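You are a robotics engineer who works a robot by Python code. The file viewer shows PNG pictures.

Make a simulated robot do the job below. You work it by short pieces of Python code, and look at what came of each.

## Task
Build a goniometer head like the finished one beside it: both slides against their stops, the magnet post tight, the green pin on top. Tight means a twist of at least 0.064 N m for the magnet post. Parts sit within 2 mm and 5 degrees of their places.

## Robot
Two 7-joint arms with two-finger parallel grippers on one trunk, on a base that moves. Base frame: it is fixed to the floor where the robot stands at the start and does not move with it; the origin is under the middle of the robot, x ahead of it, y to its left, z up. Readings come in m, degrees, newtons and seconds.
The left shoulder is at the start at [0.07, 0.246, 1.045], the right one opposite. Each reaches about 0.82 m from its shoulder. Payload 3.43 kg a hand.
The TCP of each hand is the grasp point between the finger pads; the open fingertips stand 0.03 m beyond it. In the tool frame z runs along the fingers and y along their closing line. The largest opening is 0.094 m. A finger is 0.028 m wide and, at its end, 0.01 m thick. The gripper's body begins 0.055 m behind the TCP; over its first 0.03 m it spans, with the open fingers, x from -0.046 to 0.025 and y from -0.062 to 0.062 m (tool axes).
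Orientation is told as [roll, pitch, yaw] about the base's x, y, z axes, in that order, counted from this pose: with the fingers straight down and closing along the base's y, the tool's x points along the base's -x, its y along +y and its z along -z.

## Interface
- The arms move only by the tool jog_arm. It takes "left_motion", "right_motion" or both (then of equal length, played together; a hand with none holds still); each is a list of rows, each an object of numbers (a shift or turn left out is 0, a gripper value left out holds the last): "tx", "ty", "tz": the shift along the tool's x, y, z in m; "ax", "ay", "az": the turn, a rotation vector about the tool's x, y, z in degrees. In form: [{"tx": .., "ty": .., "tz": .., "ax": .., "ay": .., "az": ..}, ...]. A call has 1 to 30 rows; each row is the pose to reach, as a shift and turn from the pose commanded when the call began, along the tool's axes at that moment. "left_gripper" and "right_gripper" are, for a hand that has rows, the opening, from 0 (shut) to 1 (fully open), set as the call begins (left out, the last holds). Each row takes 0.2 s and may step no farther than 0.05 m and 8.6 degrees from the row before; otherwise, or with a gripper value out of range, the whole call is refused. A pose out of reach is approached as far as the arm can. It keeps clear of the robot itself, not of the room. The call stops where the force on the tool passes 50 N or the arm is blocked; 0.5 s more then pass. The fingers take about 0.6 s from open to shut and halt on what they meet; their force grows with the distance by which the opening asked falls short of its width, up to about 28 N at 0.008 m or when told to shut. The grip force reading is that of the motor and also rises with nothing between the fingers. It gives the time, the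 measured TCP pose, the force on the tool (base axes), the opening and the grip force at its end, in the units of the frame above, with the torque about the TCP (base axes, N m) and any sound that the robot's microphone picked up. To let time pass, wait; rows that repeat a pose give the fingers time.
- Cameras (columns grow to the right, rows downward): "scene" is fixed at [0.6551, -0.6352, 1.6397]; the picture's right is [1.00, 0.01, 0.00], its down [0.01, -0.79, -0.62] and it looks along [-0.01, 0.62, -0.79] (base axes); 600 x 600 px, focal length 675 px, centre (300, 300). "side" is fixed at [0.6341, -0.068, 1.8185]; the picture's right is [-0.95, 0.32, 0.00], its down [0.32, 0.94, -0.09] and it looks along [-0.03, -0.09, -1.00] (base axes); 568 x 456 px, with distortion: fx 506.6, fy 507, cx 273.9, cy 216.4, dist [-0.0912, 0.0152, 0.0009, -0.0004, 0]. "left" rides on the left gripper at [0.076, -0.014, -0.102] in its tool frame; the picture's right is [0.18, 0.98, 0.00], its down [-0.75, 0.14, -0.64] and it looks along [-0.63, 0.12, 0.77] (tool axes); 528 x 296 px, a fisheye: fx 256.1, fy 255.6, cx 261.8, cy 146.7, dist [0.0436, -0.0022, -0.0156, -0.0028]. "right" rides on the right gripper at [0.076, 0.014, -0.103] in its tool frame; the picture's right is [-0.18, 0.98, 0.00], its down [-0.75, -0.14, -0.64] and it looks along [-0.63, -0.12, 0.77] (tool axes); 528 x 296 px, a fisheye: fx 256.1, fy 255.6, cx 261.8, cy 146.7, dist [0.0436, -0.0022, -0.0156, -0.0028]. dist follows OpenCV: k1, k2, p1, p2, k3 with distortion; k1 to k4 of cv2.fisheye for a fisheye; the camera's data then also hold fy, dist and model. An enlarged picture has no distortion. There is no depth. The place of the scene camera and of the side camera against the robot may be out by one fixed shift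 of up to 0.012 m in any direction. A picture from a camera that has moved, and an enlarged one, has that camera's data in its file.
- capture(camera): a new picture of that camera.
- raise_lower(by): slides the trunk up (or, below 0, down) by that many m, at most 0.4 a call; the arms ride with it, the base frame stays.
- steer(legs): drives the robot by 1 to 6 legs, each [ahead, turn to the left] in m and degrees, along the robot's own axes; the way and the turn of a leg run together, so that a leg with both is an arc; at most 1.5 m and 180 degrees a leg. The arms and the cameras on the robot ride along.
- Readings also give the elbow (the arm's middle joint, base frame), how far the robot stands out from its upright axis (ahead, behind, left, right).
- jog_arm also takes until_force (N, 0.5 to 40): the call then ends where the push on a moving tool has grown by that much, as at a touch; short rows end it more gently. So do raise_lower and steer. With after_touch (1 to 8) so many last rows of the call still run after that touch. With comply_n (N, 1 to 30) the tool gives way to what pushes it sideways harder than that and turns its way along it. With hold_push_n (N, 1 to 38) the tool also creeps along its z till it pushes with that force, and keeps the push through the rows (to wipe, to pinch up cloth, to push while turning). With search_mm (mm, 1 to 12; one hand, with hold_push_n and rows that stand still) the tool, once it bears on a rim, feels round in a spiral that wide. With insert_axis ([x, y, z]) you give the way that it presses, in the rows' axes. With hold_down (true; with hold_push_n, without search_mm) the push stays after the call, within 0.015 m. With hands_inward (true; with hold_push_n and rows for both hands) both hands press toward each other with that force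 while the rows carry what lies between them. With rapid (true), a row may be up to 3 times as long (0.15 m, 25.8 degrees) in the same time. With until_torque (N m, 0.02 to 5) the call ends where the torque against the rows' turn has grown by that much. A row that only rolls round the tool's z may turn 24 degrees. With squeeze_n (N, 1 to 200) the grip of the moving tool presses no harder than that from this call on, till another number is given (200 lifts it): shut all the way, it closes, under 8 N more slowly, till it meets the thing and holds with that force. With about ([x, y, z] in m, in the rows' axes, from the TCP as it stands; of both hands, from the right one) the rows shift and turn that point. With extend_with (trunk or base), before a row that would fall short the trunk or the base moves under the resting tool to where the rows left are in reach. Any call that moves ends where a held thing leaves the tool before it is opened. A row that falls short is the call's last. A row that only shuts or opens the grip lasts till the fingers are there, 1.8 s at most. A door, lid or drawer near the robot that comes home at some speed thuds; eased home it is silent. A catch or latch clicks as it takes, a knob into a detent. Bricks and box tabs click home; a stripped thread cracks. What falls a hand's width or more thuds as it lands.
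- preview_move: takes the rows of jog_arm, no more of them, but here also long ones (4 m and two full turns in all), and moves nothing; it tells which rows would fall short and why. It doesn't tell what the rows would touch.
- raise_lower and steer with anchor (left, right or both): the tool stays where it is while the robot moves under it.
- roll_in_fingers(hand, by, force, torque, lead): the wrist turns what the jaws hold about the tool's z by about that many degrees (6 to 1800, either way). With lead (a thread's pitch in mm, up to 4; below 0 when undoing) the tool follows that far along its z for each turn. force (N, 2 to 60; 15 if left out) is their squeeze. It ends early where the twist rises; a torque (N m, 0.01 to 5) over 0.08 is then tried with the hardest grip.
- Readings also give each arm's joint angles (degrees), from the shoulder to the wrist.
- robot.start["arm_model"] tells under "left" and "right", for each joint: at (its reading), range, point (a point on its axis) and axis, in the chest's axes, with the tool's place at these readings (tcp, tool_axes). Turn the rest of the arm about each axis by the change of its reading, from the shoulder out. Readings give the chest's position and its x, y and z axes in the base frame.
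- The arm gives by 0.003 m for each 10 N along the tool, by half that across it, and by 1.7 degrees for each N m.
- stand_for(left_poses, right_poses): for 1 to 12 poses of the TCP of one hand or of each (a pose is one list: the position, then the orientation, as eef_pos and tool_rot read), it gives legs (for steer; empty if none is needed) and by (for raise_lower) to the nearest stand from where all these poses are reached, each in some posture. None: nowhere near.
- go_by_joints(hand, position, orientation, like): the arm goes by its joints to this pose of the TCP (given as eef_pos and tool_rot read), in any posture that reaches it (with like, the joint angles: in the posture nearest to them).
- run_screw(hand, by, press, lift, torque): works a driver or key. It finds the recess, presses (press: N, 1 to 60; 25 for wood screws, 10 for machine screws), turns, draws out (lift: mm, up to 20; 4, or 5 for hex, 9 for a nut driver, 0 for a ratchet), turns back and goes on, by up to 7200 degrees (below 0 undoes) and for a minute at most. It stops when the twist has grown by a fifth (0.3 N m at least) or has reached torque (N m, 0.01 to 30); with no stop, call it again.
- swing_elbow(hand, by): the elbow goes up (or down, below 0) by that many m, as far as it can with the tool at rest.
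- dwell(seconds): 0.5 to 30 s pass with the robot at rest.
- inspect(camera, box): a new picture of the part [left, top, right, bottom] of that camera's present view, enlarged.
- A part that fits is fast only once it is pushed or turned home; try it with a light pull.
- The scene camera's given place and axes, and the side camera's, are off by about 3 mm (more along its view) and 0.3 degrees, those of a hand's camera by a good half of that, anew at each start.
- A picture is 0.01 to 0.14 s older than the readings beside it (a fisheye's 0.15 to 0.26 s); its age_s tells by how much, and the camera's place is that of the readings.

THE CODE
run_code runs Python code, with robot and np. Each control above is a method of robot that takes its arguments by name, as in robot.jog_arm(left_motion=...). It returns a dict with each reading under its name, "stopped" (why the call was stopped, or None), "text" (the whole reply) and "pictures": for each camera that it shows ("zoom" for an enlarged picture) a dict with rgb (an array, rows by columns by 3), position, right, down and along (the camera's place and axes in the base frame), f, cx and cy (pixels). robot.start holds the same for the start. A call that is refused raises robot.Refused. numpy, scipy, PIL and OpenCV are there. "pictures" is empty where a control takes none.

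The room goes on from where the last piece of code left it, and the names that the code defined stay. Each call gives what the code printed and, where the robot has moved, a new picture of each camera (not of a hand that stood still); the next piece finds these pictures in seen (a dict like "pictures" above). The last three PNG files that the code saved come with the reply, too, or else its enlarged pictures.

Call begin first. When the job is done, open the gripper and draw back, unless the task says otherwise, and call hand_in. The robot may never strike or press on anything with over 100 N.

Request:
begin()

```text
The code runs in /workdir/runs/start0.
clock: 0.0
left_eef_pos: [0.5489, 0.2655, 1.1621]
left_tool_rot: [-0.1, 0.0, 0.0]
left_wrist_force: [0.2, -0.2, -0.3]
left_torque: [0.03, 0.0, -0.05]
left_width: 0.0941
left_grasp_force: 0.0
left_joint angles: [149.3, 21.5, 33.6, 60.4, 9.9, -124.6, 59.3]
left_elbow: [0.2313, 0.3392, 1.2658]
right_eef_pos: [0.3815, -0.1851, 1.0862]
right_tool_rot: [0.2, -0.1, 0.1]
right_wrist_force: [-0.1, 1.0, 0.0]
right_torque: [-0.01, 0.02, 0.0]
right_width: 0.094
right_grasp_force: 0.0
right_joint angles: [169.2, 39.8, 41.1, 113.9, -3.8, -104.7, 79.1]
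right_elbow: [0.1376, -0.4182, 1.2733]
trunk travel left (down, up): [-0.625, 0.215]
robot x, y, heading: [0.0009, 0.0026, 0.1]
stands out: [0.609, 0.272, 0.412, 0.495]
chest position: [0.0002, 0.0, 1.0453]
chest axes: [[1.0, 0.0, -0.0001], [0.0, 1.0, 0.0], [0.0001, 0.0, 1.0]]
at 0 s; pictures: scene, right, left, side
```

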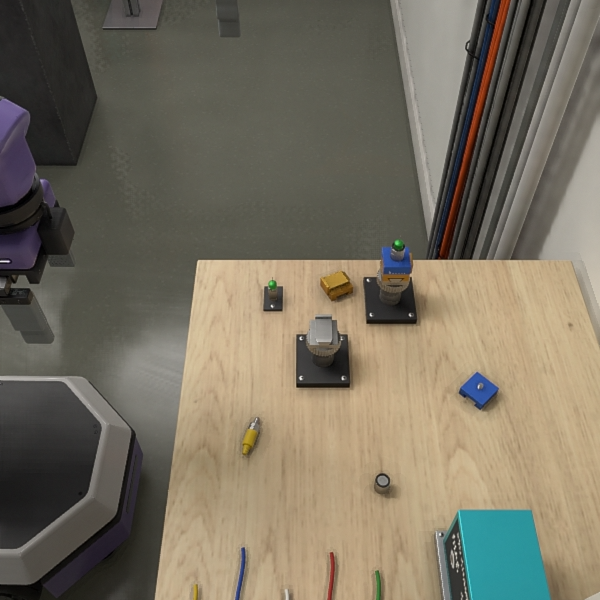

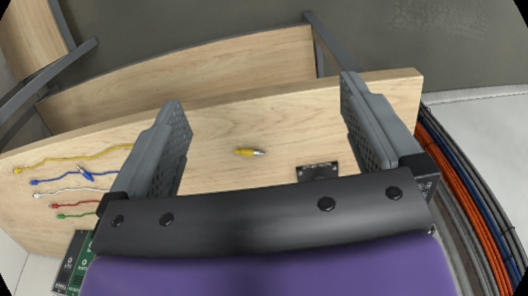

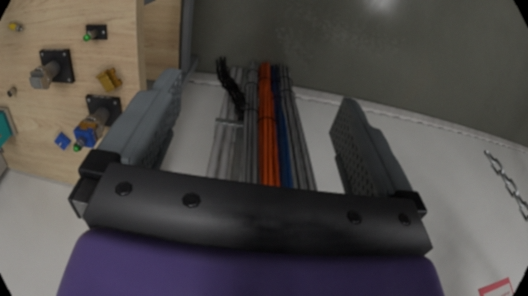

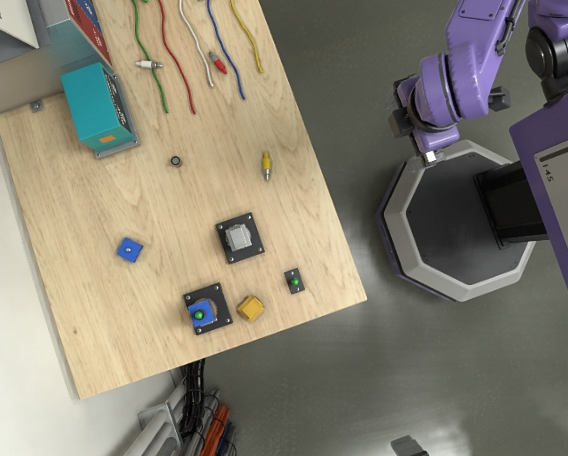

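```python
import numpy as np, cv2
from PIL import Image
print(robot.start.keys())
for k,v in robot.start['pictures'].items():
    print(k,{a:(b if a!='rgb' else b.shape) for a,b in v.items()})
print(robot.start['arm_model'])
def save(p,name):
    Image.fromarray(p['rgb']).save(name)
r=robot.inspect(camera='scene',box=[340,225,440,325]); print(r['text']); save(r['pictures']['zoom'],'a.png')
r=robot.inspect(camera='scene',box=[275,300,375,400]); save(r['pictures']['zoom'],'b.png')
r=robot.inspect(camera='scene',box=[255,240,355,340]); save(r['pictures']['zoom'],'c.png')
print({a:(b if a!='rgb' else b.shape) for a,b in r['pictures']['zoom'].items()})
```

```text
dict_keys(['stopped', 'text', 'clock', 'left_eef_pos', 'left_tool_rot', 'left_wrist_force', 'left_torque', 'left_width', 'left_grasp_force', 'left_joint angles', 'left_elbow', 'right_eef_pos', 'right_tool_rot', 'right_wrist_force', 'right_torque', 'right_width', 'right_grasp_force', 'right_joint angles', 'right_elbow', 'trunk travel left (down, up)', 'robot x, y, heading', 'stands out', 'chest position', 'chest axes', 'pictures', 'arm_model'])
scene {'position': array([ 0.6551, -0.6352,  1.6397]), 'right': array([1.    , 0.0094, 0.    ]), 'down': array([ 0.0074, -0.7857, -0.6186]), 'along': array([-0.0058,  0.6185, -0.7857]), 'f': 675.3, 'cx': 300.0, 'cy': 300.0, 'age_s': 0.035, 'rgb': (600, 600, 3)}
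right {'position': array([ 0.304 , -0.173 ,  1.1889]), 'right': array([0.1837, 0.983 , 0.002 ]), 'down': array([ 0.7524, -0.1419,  0.6432]), 'along': array([ 0.6327, -0.1166, -0.7656]), 'f': 256.1, 'cx': 261.8, 'cy': 146.7, 'fy': 255.6, 'dist': array([ 0.0436, -0.0022, -0.0156, -0.0028]), 'model': 'fisheye', 'age_s': 0.179, 'rgb': (296, 528, 3)}
left {'position': array([0.4743, 0.2506, 1.2639]), 'right': array([-0.1836,  0.9829, -0.0017]), 'down': array([0.7538, 0.142 , 0.6417]), 'along': array([ 0.631 ,  0.1166, -0.7669]), 'f': 256.1, 'cx': 261.8, 'cy': 146.7, 'fy': 255.6, 'dist': array([ 0.0436, -0.0022, -0.0156, -0.0028]), 'model': 'fisheye', 'age_s': 0.184, 'rgb': (296, 528, 3)}
side {'position': array([ 0.6341, -0.068 ,  1.8185]), 'right': array([-0.9485,  0.3168,  0.    ]), 'down': array([ 0.3155,  0.9446, -0.0904]), 'along': array([-0.0287, -0.0858, -0.9959]), 'f': 506.6, 'cx': 273.9, 'cy': 216.4, 'fy': 507.0, 'dist': array([-0.0912,  0.0152,  0.0009, -0.0004,  0.    ]), 'model': 'radial', 'age_s': 0.03, 'rgb': (456, 568, 3)}
{'left': {'at': [149.26, 21.52, 33.59, 60.44, 9.94, -124.56, 59.33], 'range': [[-66.0, 170.0], [-23.0, 147.0], [-147.0, 147.0], [2.0, 144.0], [-164.0, 164.0], [-164.0, 164.0], [-172.0, 172.0]], 'point': [[0.0699, 0.1771, 0.0001], [0.0699, 0.2463, 0.0001], [0.1112, 0.2781, 0.0695], [0.2318, 0.3372, 0.2242], [0.3335, 0.3256, 0.2673], [0.549, 0.265, 0.3073], [0.5491, 0.265, 0.2523]], 'axis': [[0.0, -1.0, 0.0], [-0.8596, 0.0, 0.511], [-0.4754, -0.3668, -0.7997], [0.3194, 0.775, -0.5453], [-0.9476, 0.2668, -0.1758], [-0.745, -0.4419, 0.4997], [-0.0007, 0.0001, 1.0]], 'slides': [False, False, False, False, False, False, False], 'tcp': [0.5492, 0.2649, 0.1173], 'tool_axes': [[-1.0, -0.0003, -0.0007], [-0.0003, 1.0, -0.0002], [0.0007, -0.0001, -1.0]]},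 'right': {'at': [169.21, 39.78, 41.07, 113.94, -3.76, -104.72, 79.11], 'range': [[-66.0, 170.0], [-23.0, 147.0], [-147.0, 147.0], [2.0, 144.0], [-164.0, 164.0], [-164.0, 164.0], [-172.0, 172.0]], 'point': [[0.0699, -0.1771, 0.0001], [0.0699, -0.2463, 0.0001], [0.0824, -0.3019, 0.0657], [0.1358, -0.4166, 0.2267], [0.2234, -0.3507, 0.2443], [0.3805, -0.1867, 0.2312], [0.3806, -0.1866, 0.1762]], 'axis': [[0.0, -1.0, 0.0], [0.9824, 0.0, -0.187], [0.1437, -0.6398, 0.755], [-0.5551, 0.5794, 0.5967], [0.6905, 0.721, -0.0577], [0.8513, -0.1616, -0.4991], [0.0015, 0.0012, -1.0]], 'slides': [False, False, False, False, False, False, False], 'tcp': [0.3808, -0.1864, 0.0412], 'tool_axes': [[-1.0, -0.0017, -0.0015], [-0.0017, 1.0, 0.0012], [0.0015, 0.0012, -1.0]]}}
6.00 times; it has an f, cx and cy of its own
{'position': array([ 0.6551, -0.6352,  1.6397]), 'right': array([1.    , 0.0094, 0.    ]), 'down': array([ 0.0074, -0.7857, -0.6186]), 'along': array([-0.0058,  0.6185, -0.7857]), 'f': 4051.5, 'cx': 270.0, 'cy': 360.0, 'age_s': 0.035, 'rgb': (600, 600, 3)}
at 0 s; pictures: a.png, b.png, c.png
```

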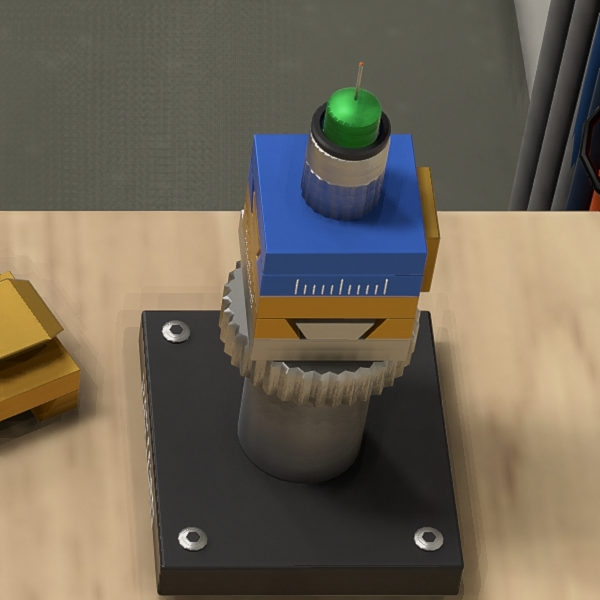

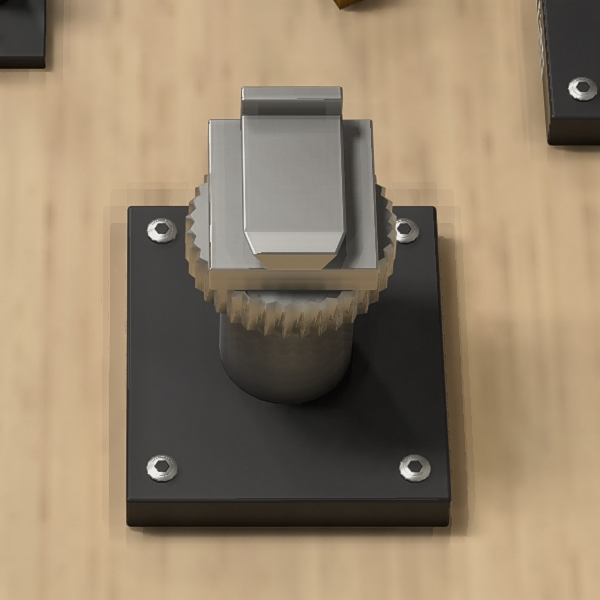

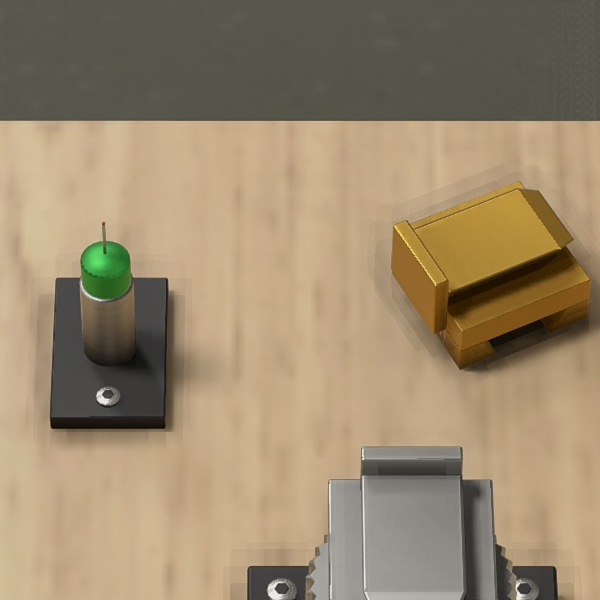

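```python
Z={}
def insp(cam,box,name):
    r=robot.inspect(camera=cam,box=box); p=r['pictures']['zoom']; Z[name]=p; save(p,name+'.png'); return p
insp('scene',[430,340,530,440],'s_blue')
insp('scene',[335,435,435,535],'s_post')
insp('side',[170,265,270,345],'t_fin')
for n in ['s_blue','s_post','t_fin']:
    print({a:(b if a!='rgb' else b.shape) for a,b in Z[n].items()})
```

```text
{'position': array([ 0.6551, -0.6352,  1.6397]), 'right': array([1.    , 0.0094, 0.    ]), 'down': array([ 0.0074, -0.7857, -0.6186]), 'along': array([-0.0058,  0.6185, -0.7857]), 'f': 4051.5, 'cx': -780.0, 'cy': -240.0, 'age_s': 0.035, 'rgb': (600, 600, 3)}
{'position': array([ 0.6551, -0.6352,  1.6397]), 'right': array([1.    , 0.0094, 0.    ]), 'down': array([ 0.0074, -0.7857, -0.6186]), 'along': array([-0.0058,  0.6185, -0.7857]), 'f': 4051.5, 'cx': -210.0, 'cy': -810.0, 'age_s': 0.035, 'rgb': (600, 600, 3)}
{'position': array([ 0.6341, -0.068 ,  1.8185]), 'right': array([-0.9485,  0.3168,  0.    ]), 'down': array([ 0.3155,  0.9446, -0.0904]), 'along': array([-0.0287, -0.0858, -0.9959]), 'f': 2832.9, 'cx': 588.0, 'cy': -271.8, 'age_s': 0.03, 'rgb': (453, 568, 3)}
at 0 s; pictures: s_blue.png, s_post.png, t_fin.png
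```

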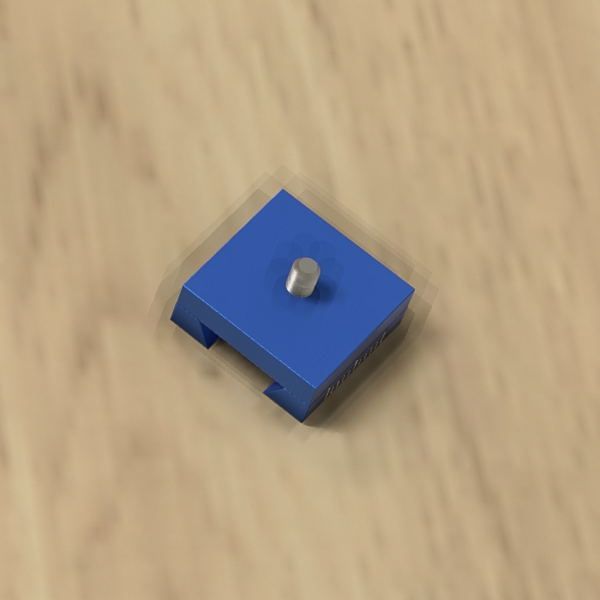

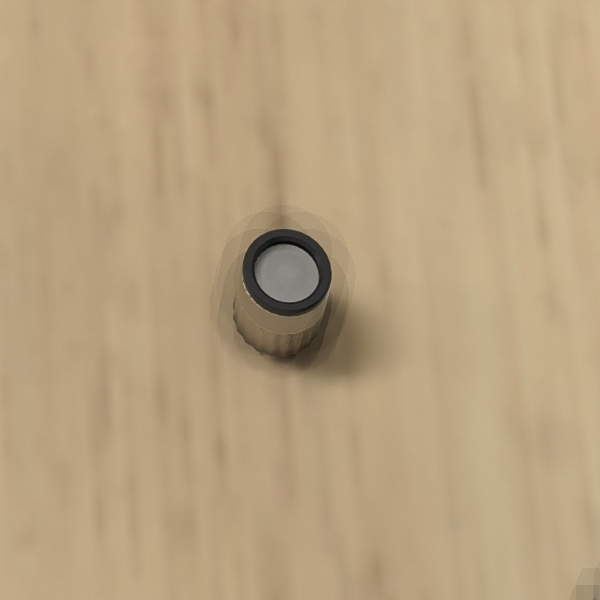

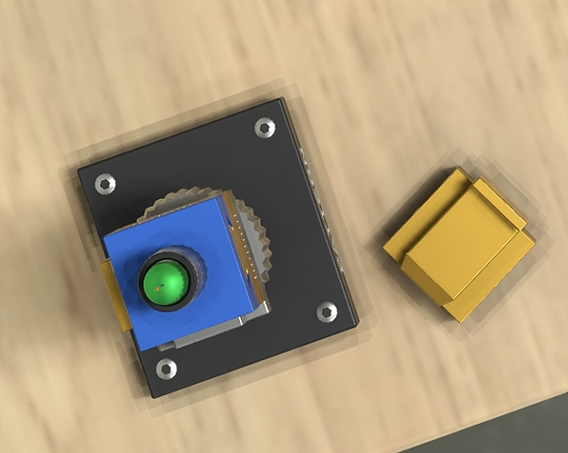

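```python
insp('side',[195,200,290,276],'t_base')
insp('side',[85,212,180,288],'t_blue')
insp('side',[225,260,320,336],'t_or')
for n in ['t_base','t_blue','t_or']:
    print({a:(b if a!='rgb' else b.shape) for a,b in Z[n].items()})
```

```text
{'position': array([ 0.6341, -0.068 ,  1.8185]), 'right': array([-0.9485,  0.3168,  0.    ]), 'down': array([ 0.3155,  0.9446, -0.0904]), 'along': array([-0.0287, -0.0858, -0.9959]), 'f': 3015.3, 'cx': 471.5, 'cy': 97.5, 'age_s': 0.03, 'rgb': (453, 568, 3)}
{'position': array([ 0.6341, -0.068 ,  1.8185]), 'right': array([-0.9485,  0.3168,  0.    ]), 'down': array([ 0.3155,  0.9446, -0.0904]), 'along': array([-0.0287, -0.0858, -0.9959]), 'f': 2953.4, 'cx': 1116.7, 'cy': 28.5, 'age_s': 0.03, 'rgb': (453, 568, 3)}
{'position': array([ 0.6341, -0.068 ,  1.8185]), 'right': array([-0.9485,  0.3168,  0.    ]), 'down': array([ 0.3155,  0.9446, -0.0904]), 'along': array([-0.0287, -0.0858, -0.9959]), 'f': 2997.8, 'cx': 292.0, 'cy': -258.0, 'age_s': 0.03, 'rgb': (453, 568, 3)}
at 0 s; pictures: t_base.png, t_blue.png, t_or.png
```

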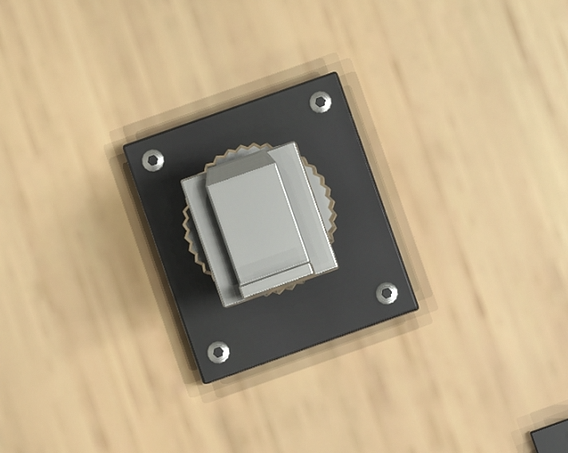

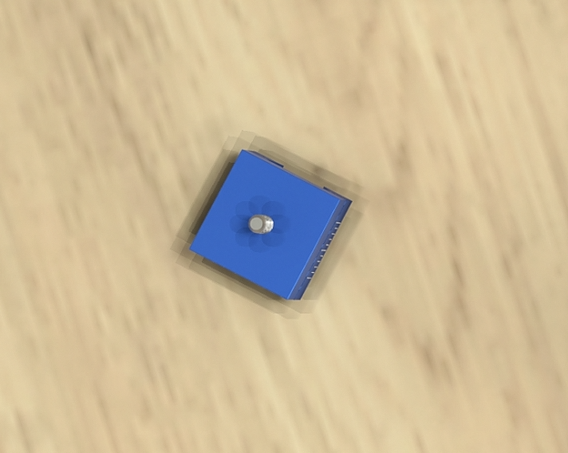

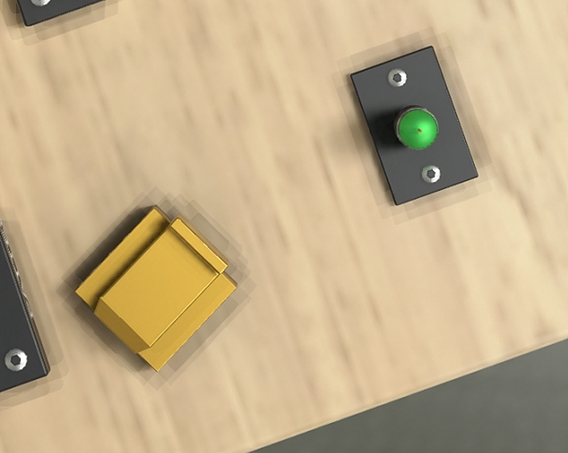

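```python
insp('scene',[340,225,440,325],'s_fin');insp('scene',[275,300,375,400],'s_base');insp('scene',[255,240,355,340],'s_or')
insp('side',[130,125,225,201],'t_post')
np.set_printoptions(precision=4,suppress=True)
def ray(p,u,v):
    fy=p.get('fy',p['f'])
    if 'dist' in p:
        K=np.array([[p['f'],0,p['cx']],[0,fy,p['cy']],[0,0,1.]])
        pt=np.array([[[u,v]]],float)
        if p['model']=='fisheye': x,y=cv2.fisheye.undistortPoints(pt,K,np.array(p['dist']))[0,0]
        else: x,y=cv2.undistortPoints(pt,K,np.array(p['dist']))[0,0]
    else:
        x=(u-p['cx'])/p['f']; y=(v-p['cy'])/fy
    d=p['right']*x+p['down']*y+p['along']
    return np.array(p['position']),d/np.linalg.norm(d)
def tri(*obs):
    A=np.zeros((3,3));b=np.zeros(3);R=[]
    for p,u,v in obs:
        o,d=ray(p,u,v);M=np.eye(3)-np.outer(d,d);A+=M;b+=M@o;R.append((o,M))
    X=np.linalg.solve(A,b)
    return X,[round(float(np.linalg.norm(M@(X-o))),4) for o,M in R]
def onz(p,u,v,z):
    o,d=ray(p,u,v);return o+d*(z-o[2])/d[2]
def proj(p,X):
    X=np.atleast_2d(X)-p['position']
    c=np.stack([X@p['right'],X@p['down'],X@p['along']],1)
    fy=p.get('fy',p['f'])
    K=np.array([[p['f'],0,p['cx']],[0,fy,p['cy']],[0,0,1.]])
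    if 'dist' in p:
        if p['model']=='fisheye': return cv2.fisheye.projectPoints(c[None],np.zeros(3),np.zeros(3),K,np.array(p['dist']))[0][0]
        return cv2.projectPoints(c,np.zeros(3),np.zeros(3),K,np.array(p['dist']))[0][:,0]
    return np.stack([c[:,0]/c[:,2]*p['f']+p['cx'],c[:,1]/c[:,2]*fy+p['cy']],1)
S,T=Z['s_base'],Z['t_base']
for n,a,b in [('scr--',(162,467),(320,102)),('scr+-',(414,467),(152,160)),('scr-+',(162,230),(387,293)),('scr++',(404,230),(218,352)),
  ('plate--',(127,499),(335,72)),('plate+-',(450,499),(123,146)),
  ('blk--',(209,269),(296,142)),('blk+-',(378,269),(181,180)),('blk-+',(209,120),(338,268)),('blk++',(372,120),(224,306)),
  ('rail--',(246,232),(275,164)),('rail+-',(345,232),(206,186)),('stop-+',(242,87),(313,273)),('stop++',(342,87),(242,297))]:
    print(n,*tri((S,*a),(T,*b)))
S,T=Z['s_or'],Z['t_or']
print('pin tip',*tri((S,104,223),(T,420,131)))
print('pin scr',*tri((S,108,396),(T,397,77)))
S,T=Z['s_blue'],Z['t_blue']
for n,a,b in [('b1',(283,189),(289,298)),('b2',(415,290),(191,249)),('b3',(315,389),(241,151)),('b4',(183,286),(340,199)),('stud',(305,265),(257,224))]:
    print(n,*tri((S,*a),(T,*b)))
S,T=Z['s_fin'],Z['t_fin']
for n,a,b in [('--',(261,254),(217,197)),('+-',(426,254),(104,235)),('++',(411,135),(141,350)),('-+',(254,135),(254,311)),('tip',(361,63),(158,289)),('scr--',(192,538),(265,127)),('scr+-',(428,538),(105,184))]:
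    print(n,*tri((S,*a),(T,*b)))
```

```text
scr-- [ 0.6529 -0.1632  0.8734] [0.0004, 0.0004]
scr+- [ 0.7086 -0.1625  0.8733] [0.0003, 0.0003]
scr-+ [ 0.6521 -0.0995  0.8735] [0.0007, 0.0007]
scr++ [ 0.7079 -0.0988  0.8732] [0.0007, 0.0007]
plate-- [ 0.6454 -0.1708  0.8724] [0.0003, 0.0003]
plate+- [ 0.7162 -0.1698  0.8718] [0.0005, 0.0005]
blk-- [ 0.6625 -0.1485  0.9293] [0.0006, 0.0006]
blk+- [ 0.6982 -0.1485  0.9298] [0.0006, 0.0006]
blk-+ [ 0.6624 -0.1092  0.9293] [0.0006, 0.0006]
blk++ [ 0.6978 -0.1092  0.9298] [0.0008, 0.0008]
rail-- [ 0.6702 -0.1437  0.9362] [0.0006, 0.0006]
rail+- [ 0.6912 -0.1439  0.9368] [0.0005, 0.0005]
stop-+ [ 0.6694 -0.1096  0.9418] [0.0006, 0.0006]
stop++ [ 0.691  -0.1095  0.942 ] [0.0006, 0.0006]
pin tip [ 0.6096 -0.0228  0.9132] [0.0009, 0.0009]
pin scr [ 0.6097 -0.0388  0.8676] [0.0008, 0.0008]
b1 [ 0.8855 -0.1513  0.8735] [0.0012, 0.0012]
b2 [ 0.9109 -0.1762  0.8723] [0.0011, 0.0011]
b3 [ 0.8858 -0.201   0.8726] [0.0004, 0.0004]
b4 [ 0.8604 -0.1762  0.8733] [0.0007, 0.0007]
stud [ 0.8854 -0.176   0.8821] [0.0005, 0.0005]
-- [ 0.7602 -0.0433  0.9595] [0.0006, 0.0006]
+- [ 0.7963 -0.0434  0.9598] [0.0011, 0.0011]
++ [ 0.7961 -0.0075  0.9598] [0.0012, 0.0012]
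-+ [ 0.7605 -0.0077  0.9597] [0.0011, 0.0011]
tip [ 0.7785 -0.0252  1.0018] [0.0012, 0.0012]
scr-- [ 0.751  -0.0576  0.8735] [0.0009, 0.0009]
scr+- [ 0.807  -0.0566  0.8728] [0.0009, 0.0009]
at 0 s; pictures: s_base.png, s_or.png, t_post.png
```

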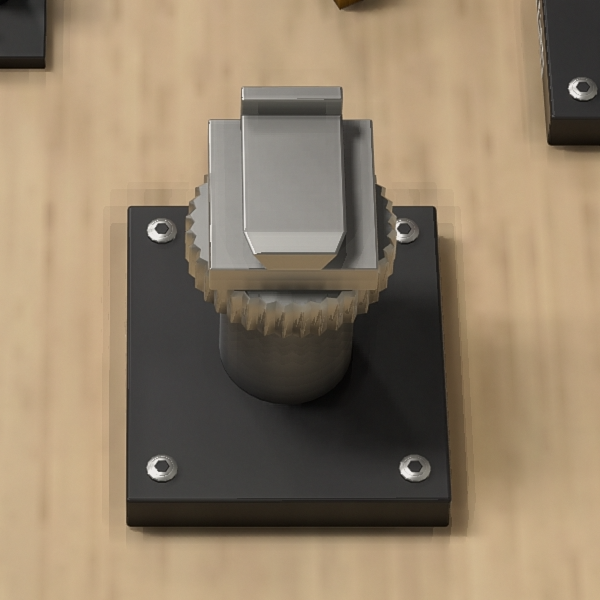

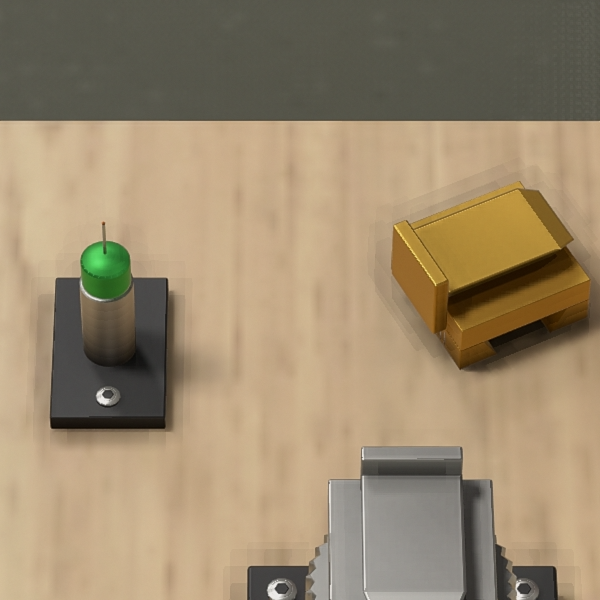

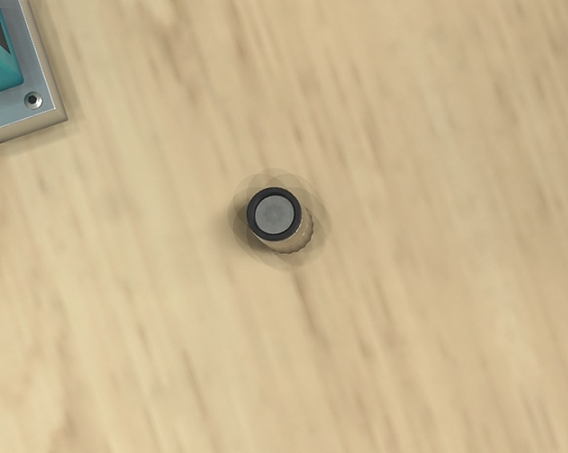

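```python
S,T=Z['s_or'],Z['t_or']
for n,a,b in [('nose-y',(590,278),(76,292)),('stop-y',(461,331),(153,207)),('nose+y',(519,182),(159,371)),('st1',(394,226),(227,265)),('st2',(434,287),(178,217)),('st3',(447,282),(172,225)),('st4',(407,221),(220,272)),('r1',(559,246),(102,299)),('r2',(523,190),(150,347))]:
    print(n,*tri((S,*a),(T,*b)))
print('post',*tri((Z['s_post'],287,270),(Z['t_post'],274,214)))
def vert(p,u,v,xy):
    o,d=ray(p,u,v); t=(np.array(xy)-o[:2])@d[:2]/(d[:2]@d[:2]); return o+t*d
print('plate bottom',vert(Z['s_base'],128,527,(0.6454,-0.1708)),vert(Z['s_base'],127,499,(0.6454,-0.1708)))
print('blue bottom',vert(Z['s_blue'],303,422,(0.8858,-0.201)),vert(Z['s_blue'],315,389,(0.8858,-0.201)))
print('or bottom',vert(Z['s_or'],461,368,tri((S,461,331),(T,153,207))[0][:2]))
for v in [254,275,296,318,339,361]: print('fin',v,vert(Z['s_fin'],258,v,(0.7602,-0.0433)))
P=robot.start['pictures']
for uv in [(197,261),(156,598),(574,262)]: print('table',onz(P['scene'],*uv,0.861))
poses=[[0.886,-0.176,0.895,0,0,45],[0.886,-0.176,0.98,0,0,45],[0.70,-0.03,0.90,0,0,118],[0.68,-0.13,0.96,0,0,-90],[0.68,-0.13,1.05,0,0,0],[0.76,-0.32,0.90,0,0,0],[0.61,-0.023,0.92,0,0,0]]
print(robot.stand_for(right_poses=poses))
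```

```text
nose-y [ 0.7261 -0.0078  0.8758] [0.0012, 0.0012]
stop-y [ 0.6947 -0.025   0.8764] [0.0007, 0.0007]
nose+y [0.7095 0.0234 0.8752] [0.0014, 0.0014]
st1 [ 0.6782 -0.0016  0.8877] [0.001, 0.001]
st2 [ 0.6878 -0.0202  0.8872] [0.0008, 0.0008]
st3 [ 0.6907 -0.0185  0.8869] [0.0012, 0.0012]
st4 [ 0.6812 -0.0003  0.888 ] [0.0012, 0.0012]
r1 [ 0.7184 -0.0037  0.883 ] [0.0011, 0.0011]
r2 [0.7096 0.015  0.882 ] [0.0017, 0.0017]
post [ 0.7498 -0.3077  0.8808] [0.0002, 0.0002]
plate bottom [ 0.6459 -0.1708  0.8605] [ 0.6457 -0.1708  0.8724]
blue bottom [ 0.8865 -0.2014  0.8587] [ 0.8861 -0.2012  0.8728]
or bottom [ 0.696  -0.0251  0.8621]
fin 254 [ 0.7602 -0.0433  0.9595]
fin 275 [ 0.7609 -0.0434  0.9525]
fin 296 [ 0.7615 -0.0435  0.9454]
fin 318 [ 0.7622 -0.0437  0.9379]
fin 339 [ 0.7629 -0.0438  0.9306]
fin 361 [ 0.7637 -0.0439  0.9229]
table [0.4903 0.0526 0.861 ]
table [ 0.4964 -0.4368  0.861 ]
table [1.0694 0.056  0.861 ]
{'stopped': None, 'text': 'legs: [[0.225, 0.0], [0.0, 30.0]]\nby: 0.0', 'legs': [[0.225, 0.0], [0.0, 30.0]], 'by': 0.0, 'pictures': {}}
at 0 s; pictures: scene, side
```

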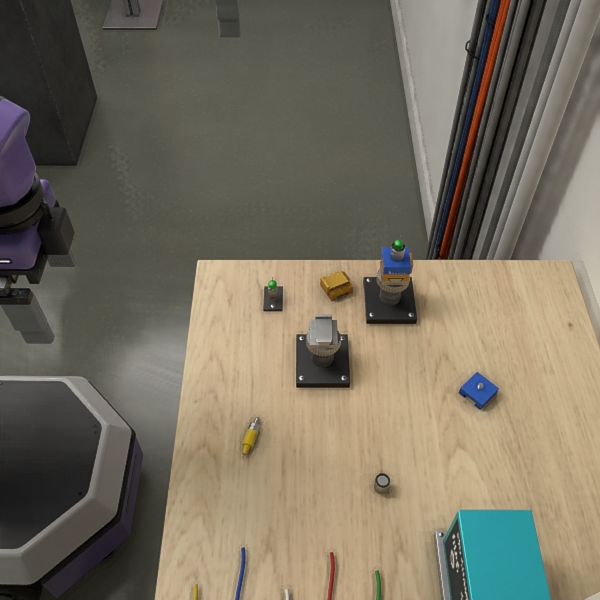

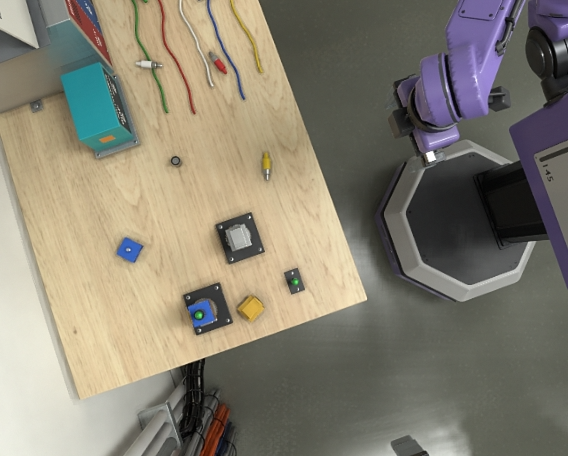

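```python
for z in [0.1,0.2,0.3,0.35]:
    print(z,onz(P['side'],375,215,z),onz(P['side'],384,208,z),onz(P['scene'],143,457,z),onz(P['scene'],134,436,z))
print(tri((P['side'],384,208),(P['scene'],124,493)))
print(tri((P['side'],400,267),(P['scene'],134,436)))
insp('right',[0,0,528,296],'r0')
insp('right',[220,0,440,124],'r1')
insp('side',[330,120,568,320],'r2')
```

```text
0.1 [ 0.255  -0.1111  0.1   ] [ 0.2175 -0.124   0.1   ] [0.2632 0.0831 0.1   ] [0.232  0.1394 0.1   ]
0.2 [ 0.2771 -0.1086  0.2   ] [ 0.2417 -0.1207  0.2   ] [0.2887 0.0365 0.2   ] [0.2595 0.0891 0.2   ]
0.3 [ 0.2992 -0.1061  0.3   ] [ 0.266  -0.1175  0.3   ] [ 0.3141 -0.0102  0.3   ] [0.287  0.0388 0.3   ]
0.35 [ 0.3102 -0.1048  0.35  ] [ 0.2781 -0.1158  0.35  ] [ 0.3269 -0.0335  0.35  ] [0.3007 0.0136 0.35  ]
(array([ 0.2922, -0.1146,  0.3605]), [0.0112, 0.0112])
(array([0.2667, 0.0715, 0.235 ]), [0.0024, 0.0024])
at 0 s; pictures: r0.png, r1.png, r2.png
```

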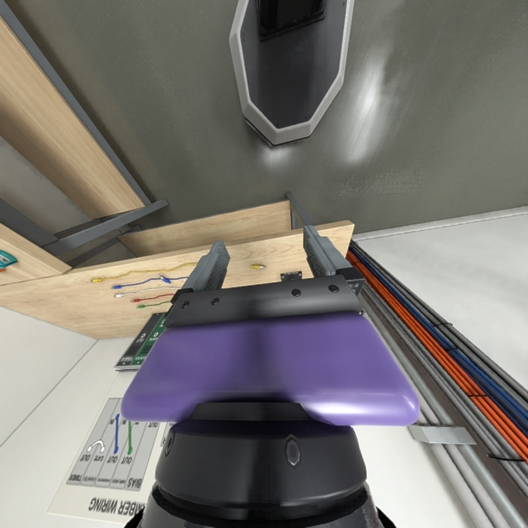

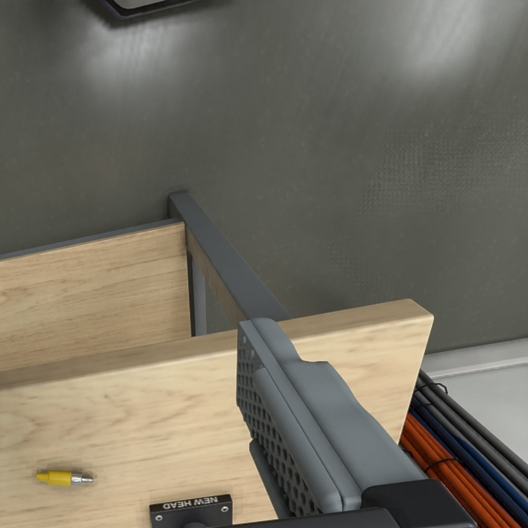

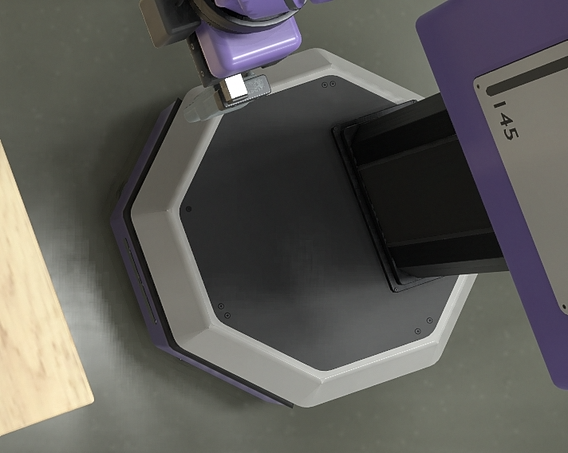

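```python
print('leg foot',onz(Z['r1'],170,194,0),onz(Z['r1'],187,191,0))
for z in [0.1,0.15,0.2,0.3]: print('shelf',z,onz(Z['r1'],180,218,z),onz(Z['r1'],2,254,z))
print('table corner',onz(Z['r1'],433,318,0.861))
print('base', onz(Z['r1'],120,25,0.05), onz(Z['r1'],120,25,0.15))
from scipy.spatial.transform import Rotation as Rot
R0=np.diag([-1.,1,-1])
def Rof(rpy): return Rot.from_euler('xyz',rpy,degrees=True).as_matrix()@R0
def rpyof(R): return Rot.from_matrix(R@R0.T).as_euler('xyz',degrees=True)
AM=robot.start['arm_model']
def fk(hand,q,chest=None,cax=np.eye(3)):
    m=AM[hand]; R=np.eye(3); t=np.zeros(3); pts=[]
    for i in range(7):
        a=np.array(m['axis'][i]); a/=np.linalg.norm(a); p=np.array(m['point'][i])
        pts.append(R@p+t)
        Ri=Rot.from_rotvec(a*np.radians(q[i]-m['at'][i])).as_matrix()
        t=R@(p-Ri@p)+t; R=R@Ri
    pos=R@np.array(m['tcp'])+t; Rt=R@np.array(m['tool_axes']).T
    if chest is not None:
        pos=cax@pos+chest; Rt=cax@Rt; pts=[cax@x+chest for x in pts]
    return pos,Rt,np.array(pts)
pts=fk('right',AM['right']['at'])[2]
print(np.linalg.norm(pts[3]-pts[1]),np.linalg.norm(pts[5]-pts[3]))
print(Rof(robot.start['right_tool_rot']),np.array(AM['right']['tool_axes']).T)
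from scipy.optimize import least_squares
def ik(hand,pos,rpy,q0,chest,cax=np.eye(3),w=1e-4):
    Rg=Rof(rpy); rng=np.array(AM[hand]['range'])
    def f(q):
        p,R,_=fk(hand,q,chest,cax)
        return np.r_[(p-pos),0.2*Rot.from_matrix(R@Rg.T).as_rotvec(),w*np.radians(q-q0)]
    s=least_squares(f,np.clip(q0,rng[:,0]+1,rng[:,1]-1),bounds=(rng[:,0],rng[:,1]))
    return s.x,np.linalg.norm(s.fun[:6])
q0=np.array(AM['right']['at'])
for ch in [(0.2,0,1.045),(0.22,0,1.045),(0.24,0,1.045),(0.22,0,1.15)]:
    print(ch)
    for ps in poses:
        q,e=ik('right',np.array(ps[:3]),ps[3:],q0,np.array(ch)); print('  ',ps,q.round(0),round(e,4))
```

```text
leg foot [ 0.5451 -0.027   0.    ] [0.5462 0.0103 0.    ]
shelf 0.1 [ 0.5729 -0.0219  0.1   ] [ 0.5729 -0.4078  0.1   ]
shelf 0.15 [ 0.5605 -0.0288  0.15  ] [ 0.5606 -0.3971  0.15  ]
shelf 0.2 [ 0.5482 -0.0358  0.2   ] [ 0.5482 -0.3863  0.2   ]
shelf 0.3 [ 0.5235 -0.0496  0.3   ] [ 0.5235 -0.3647  0.3   ]
table corner [0.4838 0.0472 0.861 ]
base [ 0.2558 -0.101   0.05  ] [ 0.26   -0.1073  0.15  ]
0.29101969005550127 0.33578616707660847
[[-1.     -0.0018  0.0017]
 [-0.0017  1.      0.0035]
 [-0.0017  0.0035 -1.    ]] [[-1.     -0.0017  0.0015]
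 [-0.0017  1.      0.0012]
 [-0.0015  0.0012 -1.    ]]
(0.2, 0, 1.045)
   [0.886, -0.176, 0.895, 0, 0, 45] [ 103.    4.   46.   26.  -13. -103.    2.] 0.0
   [0.886, -0.176, 0.98, 0, 0, 45] [ 106.   -2.   44.   11.   -1. -120.    6.] 0.0042
   [0.7, -0.03, 0.9, 0, 0, 118] [115.  19.  67.  90. -38. -92. -27.] 0.0
   [0.68, -0.13, 0.96, 0, 0, -90] [157.   5.  22. 102.   4. -69. 136.] 0.0
   [0.68, -0.13, 1.05, 0, 0, 0] [150.  24.  45.  94.  -8. -97.  73.] 0.0
   [0.76, -0.32, 0.9, 0, 0, 0] [132.  42.  35.  86. -32. -85.  48.] 0.0
   [0.61, -0.023, 0.92, 0, 0, 0] [143.  11.  49. 109. -21. -69.  82.] 0.0
(0.22, 0, 1.045)
   [0.886, -0.176, 0.895, 0, 0, 45] [109.  11.  48.  44. -20. -96.   6.] 0.0
   [0.886, -0.176, 0.98, 0, 0, 45] [ 114.    8.   50.   35.  -11. -111.   10.] 0.0
   [0.7, -0.03, 0.9, 0, 0, 118] [116.  20.  67.  95. -39. -91. -24.] 0.0
   [0.68, -0.13, 0.96, 0, 0, -90] [160.   5.  22. 107.   5. -67. 135.] 0.0
   [0.68, -0.13, 1.05, 0, 0, 0] [153.  26.  45.  99.  -9. -96.  74.] 0.0
   [0.76, -0.32, 0.9, 0, 0, 0] [135.  45.  34.  92. -34. -85.  50.] 0.0
   [0.61, -0.023, 0.92, 0, 0, 0] [146.  11.  49. 113. -21. -67.  83.] 0.0
(0.24, 0, 1.045)
   [0.886, -0.176, 0.895, 0, 0, 45] [113.  16.  49.  55. -24. -93.   9.] 0.0
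   [0.886, -0.176, 0.98, 0, 0, 45] [ 118.   14.   51.   48.  -15. -106.   13.] 0.0
   [0.7, -0.03, 0.9, 0, 0, 118] [117.  22.  68. 100. -40. -90. -21.] 0.0
   [0.68, -0.13, 0.96, 0, 0, -90] [164.   4.  22. 112.   6. -65. 135.] 0.0
   [0.68, -0.13, 1.05, 0, 0, 0] [155.  28.  45. 104.  -9. -95.  76.] 0.0
   [0.76, -0.32, 0.9, 0, 0, 0] [142.  44.  27.  97. -33. -81.  49.] 0.0
   [0.61, -0.023, 0.92, 0, 0, 0] [148.  12.  50. 117. -21. -65.  85.] 0.0
(0.22, 0, 1.15)
   [0.886, -0.176, 0.895, 0, 0, 45] [100.   9.  45.  42. -25. -84.   1.] 0.0
   [0.886, -0.176, 0.98, 0, 0, 45] [108.  11.  48.  44. -21. -94.   5.] 0.0
   [0.7, -0.03, 0.9, 0, 0, 118] [108.  17.  60.  95. -52. -77. -27.] 0.0
   [0.68, -0.13, 0.96, 0, 0, -90] [150.  -2.  18. 110.   1. -47. 127.] 0.0
   [0.68, -0.13, 1.05, 0, 0, 0] [144.  27.  42. 108. -24. -79.  73.] 0.0
   [0.76, -0.32, 0.9, 0, 0, 0] [124.  43.  32.  91. -44. -69.  47.] 0.0
   [0.61, -0.023, 0.92, 0, 0, 0] [134.   5.  44. 114. -37. -52.  86.] 0.0
at 0 s; pictures: none, as the robot has not moved
```

```python
r=robot.steer(legs=[[0.225,0]]); print(r['text'])
last=r
```

```text
clock: 2.1
left_eef_pos: [0.7748, 0.2652, 1.1613]
left_tool_rot: [-0.1, 0.1, 0.2]
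left_wrist_force: [-0.6, 0.0, -0.7]
left_torque: [0.0, 0.01, 0.0]
left_width: 0.0941
left_grasp_force: 0.1
left_joint angles: [149.3, 21.5, 33.6, 60.5, 9.9, -124.6, 59.3]
left_elbow: [0.4574, 0.338, 1.2678]
right_eef_pos: [0.6081, -0.1854, 1.0853]
right_tool_rot: [0.2, 0.0, 0.2]
right_wrist_force: [-0.5, 0.5, 0.0]
right_torque: [0.0, -0.04, 0.02]
right_width: 0.094
right_grasp_force: 0.1
right_joint angles: [169.2, 39.8, 41.1, 113.9, -3.8, -104.7, 79.1]
right_elbow: [0.3593, -0.4159, 1.272]
trunk travel left (down, up): [-0.625, 0.215]
robot x, y, heading: [0.225, 0.0016, 0.4]
stands out: [0.61, 0.272, 0.412, 0.495]
chest position: [0.2265, 0.0002, 1.0447]
chest axes: [[1.0, 0.0025, -0.0013], [-0.0025, 1.0, -0.0001], [0.0013, 0.0001, 1.0]]
at 2 s; pictures: scene, right, left, side
```

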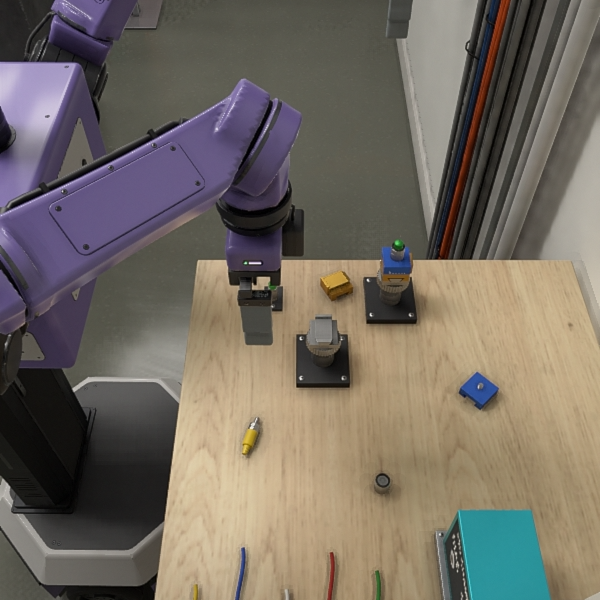

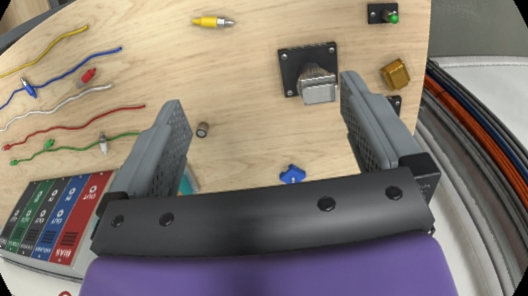

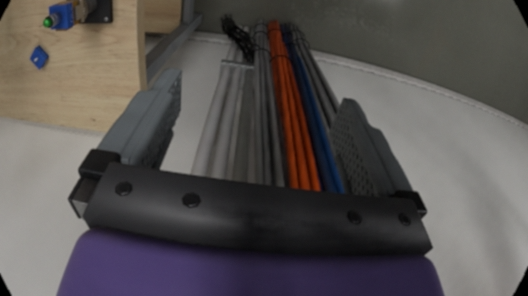

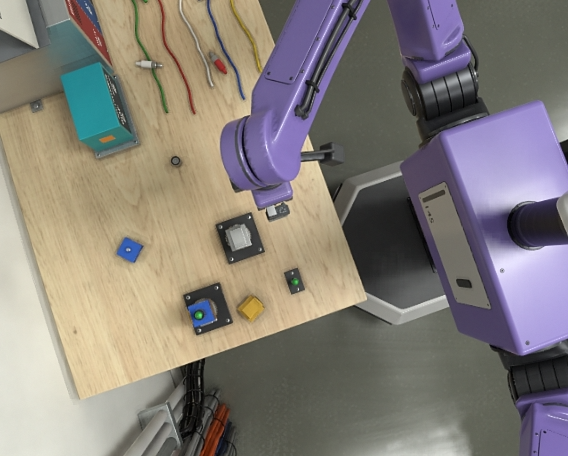

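```python
LOG=[]
def upd(r,quiet=False,hand='right'):
    global last
    last=r; LOG.append({k:v for k,v in r.items() if k!='pictures'})
    if not quiet:
        h=hand
        print(f"t={r['clock']} pos={r[h+'_eef_pos']} rot={r[h+'_tool_rot']} F={r[h+'_wrist_force']} T={r[h+'_torque']} w={r[h+'_width']} g={r[h+'_grasp_force']} stop={r['stopped']}")
        known=('clock','left_','right_','trunk travel','robot x','stands out','chest ')
        ex=[l for l in r['text'].split('\n') if not l.startswith(known)]
        if ex: print('   |',' | '.join(ex))
    return r
def pose(hand='right'):
    return np.array(last[hand+'_eef_pos']),Rof(last[hand+'_tool_rot'])
def mkrows(dp,rv,n,ease=True):
    rows=[]
    for i in range(1,n+1):
        s=i/n
        if ease: s=0.5*s+0.5*(0.5-0.5*np.cos(np.pi*s))
        rows.append(dict(tx=float(dp[0]*s),ty=float(dp[1]*s),tz=float(dp[2]*s),ax=float(rv[0]*s),ay=float(rv[1]*s),az=float(rv[2]*s)))
    return rows
def rows_to(hand,pos=None,rpy=None,step=0.025,astep=6,hold=1,R=None):
    p,Rc=pose(hand)
    dp=np.zeros(3) if pos is None else Rc.T@(np.array(pos)-p)
    Rg=R if R is not None else (None if rpy is None else Rof(rpy))
    rv=np.zeros(3) if Rg is None else Rot.from_matrix(Rc.T@Rg).as_rotvec(degrees=True)
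    n=int(max(1,np.ceil(np.linalg.norm(dp)/step),np.ceil(np.linalg.norm(rv)/astep)))
    n=min(n,30-hold)
    rows=mkrows(dp,rv,n)
    return rows+[rows[-1]]*hold
def go(pos=None,rpy=None,hand='right',grip=None,step=0.025,astep=6,hold=1,quiet=False,R=None,**kw):
    a={hand+'_motion':rows_to(hand,pos,rpy,step,astep,hold,R)}
    if grip is not None: a[hand+'_gripper']=grip
    return upd(robot.jog_arm(**a,**kw),quiet,hand)
def rel(d,hand='right',step=0.02,hold=1,grip=None,quiet=False,rot=(0,0,0),astep=6,ease=False,**kw):
    p,Rc=pose(hand); dp=Rc.T@np.array(d,float); rv=Rc.T@np.array(rot,float)
    n=int(max(1,np.ceil(np.linalg.norm(dp)/step-1e-6),np.ceil(np.linalg.norm(rv)/astep)))
    rows=mkrows(dp,rv,n,ease); rows+= [rows[-1]]*hold
    a={hand+'_motion':rows}
    if grip is not None: a[hand+'_gripper']=grip
    return upd(robot.jog_arm(**a,**kw),quiet,hand)
def grip(v,hand='right',n=2,**kw):
    return upd(robot.jog_arm(**{hand+'_motion':[{'tx':0}]*n,hand+'_gripper':v},**kw),False,hand)
def prev(pos,rpy,hand='right'):
    print(robot.preview_move(**{hand+'_motion':rows_to(hand,pos,rpy)})['text'])
def look(cam,X,half,name):
    p=robot.capture(camera=cam)['pictures'][cam]
    u,v=proj(p,X)[0]; H,W=p['rgb'].shape[:2]
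    hw=half; hh=half*H/W if cam=='side' else half
    box=[int(max(0,u-hw)),int(max(0,v-hh)),int(min(W,u+hw)),int(min(H,v+hh))]
    return insp(cam,box,name)
prev([0.60,-0.27,1.0],[0,0,0])
go([0.62,-0.28,1.0],[0,0,0],grip=0.5)
print(last['right_joint angles'])
p,R=pose()
look('scene',p,50,'a');look('side',p,48,'b')
```

```text
every row is in reach
t=3.9 pos=[0.6175, -0.2803, 1.0008] rot=[0.2, -0.1, 0.2] F=[0.1, 0.6, 0.5] T=[-0.05, 0.01, -0.01] w=0.0466 g=0.1 stop=None
   | right joints allow a turn about the tool's z of: [90.0, -300.0]
[154.2, 67.9, 46.4, 122.4, -24.9, -115.5, 85.1]
at 4 s; pictures: scene, right, side, a.png, b.png
```

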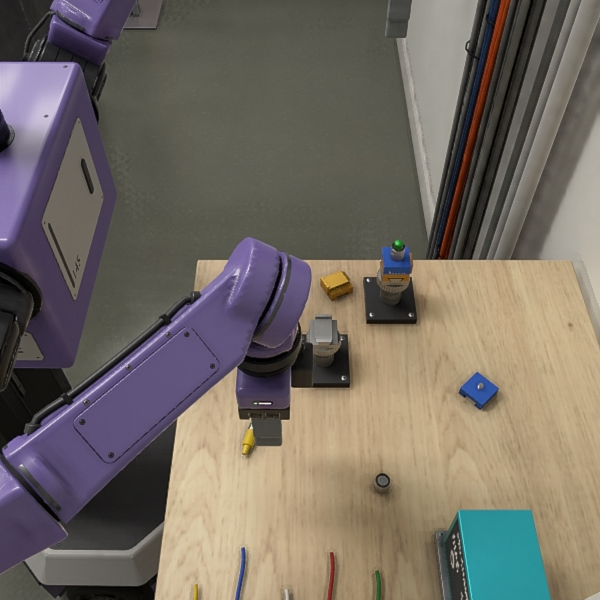

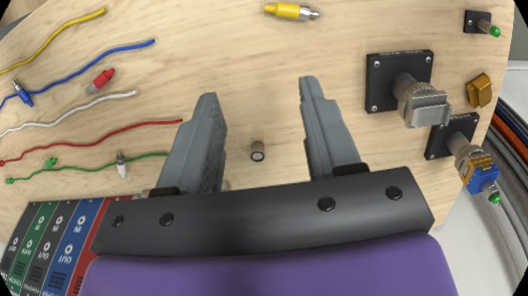

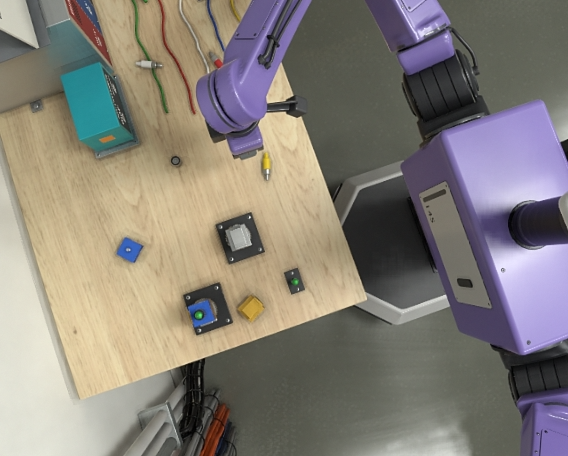

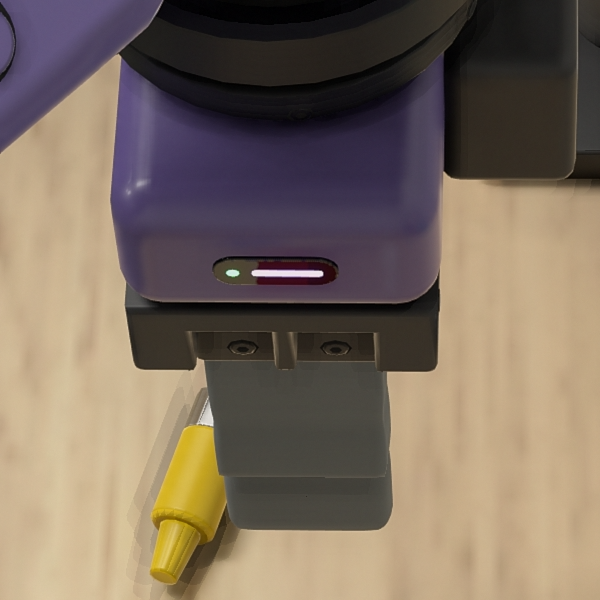

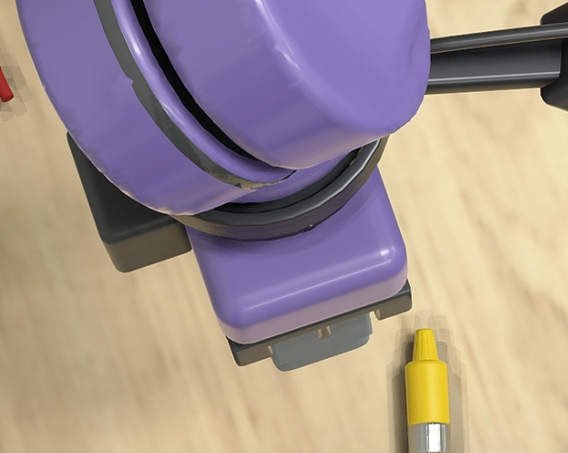

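```python
go([0.66,-0.12,1.06],[0,0,0],grip=1.0)
look('right',[0.68,-0.131,0.90],55,'h_base0')
look('right',[0.70,-0.0,0.875],40,'h_or0')
look('right',[0.778,-0.025,0.95],40,'h_fin0')
for n in ['h_base0','h_or0','h_fin0']:
    print({a:(b if a!='rgb' else b.shape) for a,b in Z[n].items()})
```

```text
t=6.1 pos=[0.6618, -0.1195, 1.0595] rot=[-0.2, 0.1, -0.3] F=[-0.6, 0.5, 0.7] T=[0.01, 0.01, 0.01] w=0.094 g=0.2 stop=None
   | right joints allow a turn about the tool's z of: [110.0, -310.0]
{'position': array([ 0.5858, -0.1044,  1.1622]), 'right': array([ 0.1893,  0.9819, -0.0048]), 'down': array([ 0.7544, -0.1423,  0.6408]), 'along': array([ 0.6285, -0.1249, -0.7678]), 'f': 1059.4, 'cx': 296.1, 'cy': 664.0, 'age_s': 0.176, 'rgb': (528, 528, 3)}
{'position': array([ 0.5858, -0.1044,  1.1622]), 'right': array([ 0.1893,  0.9819, -0.0048]), 'down': array([ 0.7544, -0.1423,  0.6408]), 'along': array([ 0.6285, -0.1249, -0.7678]), 'f': 1231.0, 'cx': -318.6, 'cy': 795.8, 'age_s': 0.176, 'rgb': (528, 528, 3)}
{'position': array([ 0.5858, -0.1044,  1.1622]), 'right': array([ 0.1893,  0.9819, -0.0048]), 'down': array([ 0.7544, -0.1423,  0.6408]), 'along': array([ 0.6285, -0.1249, -0.7678]), 'f': 1429.6, 'cx': -353.6, 'cy': 280.9, 'age_s': 0.176, 'rgb': (528, 528, 3)}
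at 6 s; pictures: scene, right, side, h_base0.png, h_or0.png, h_fin0.png
```

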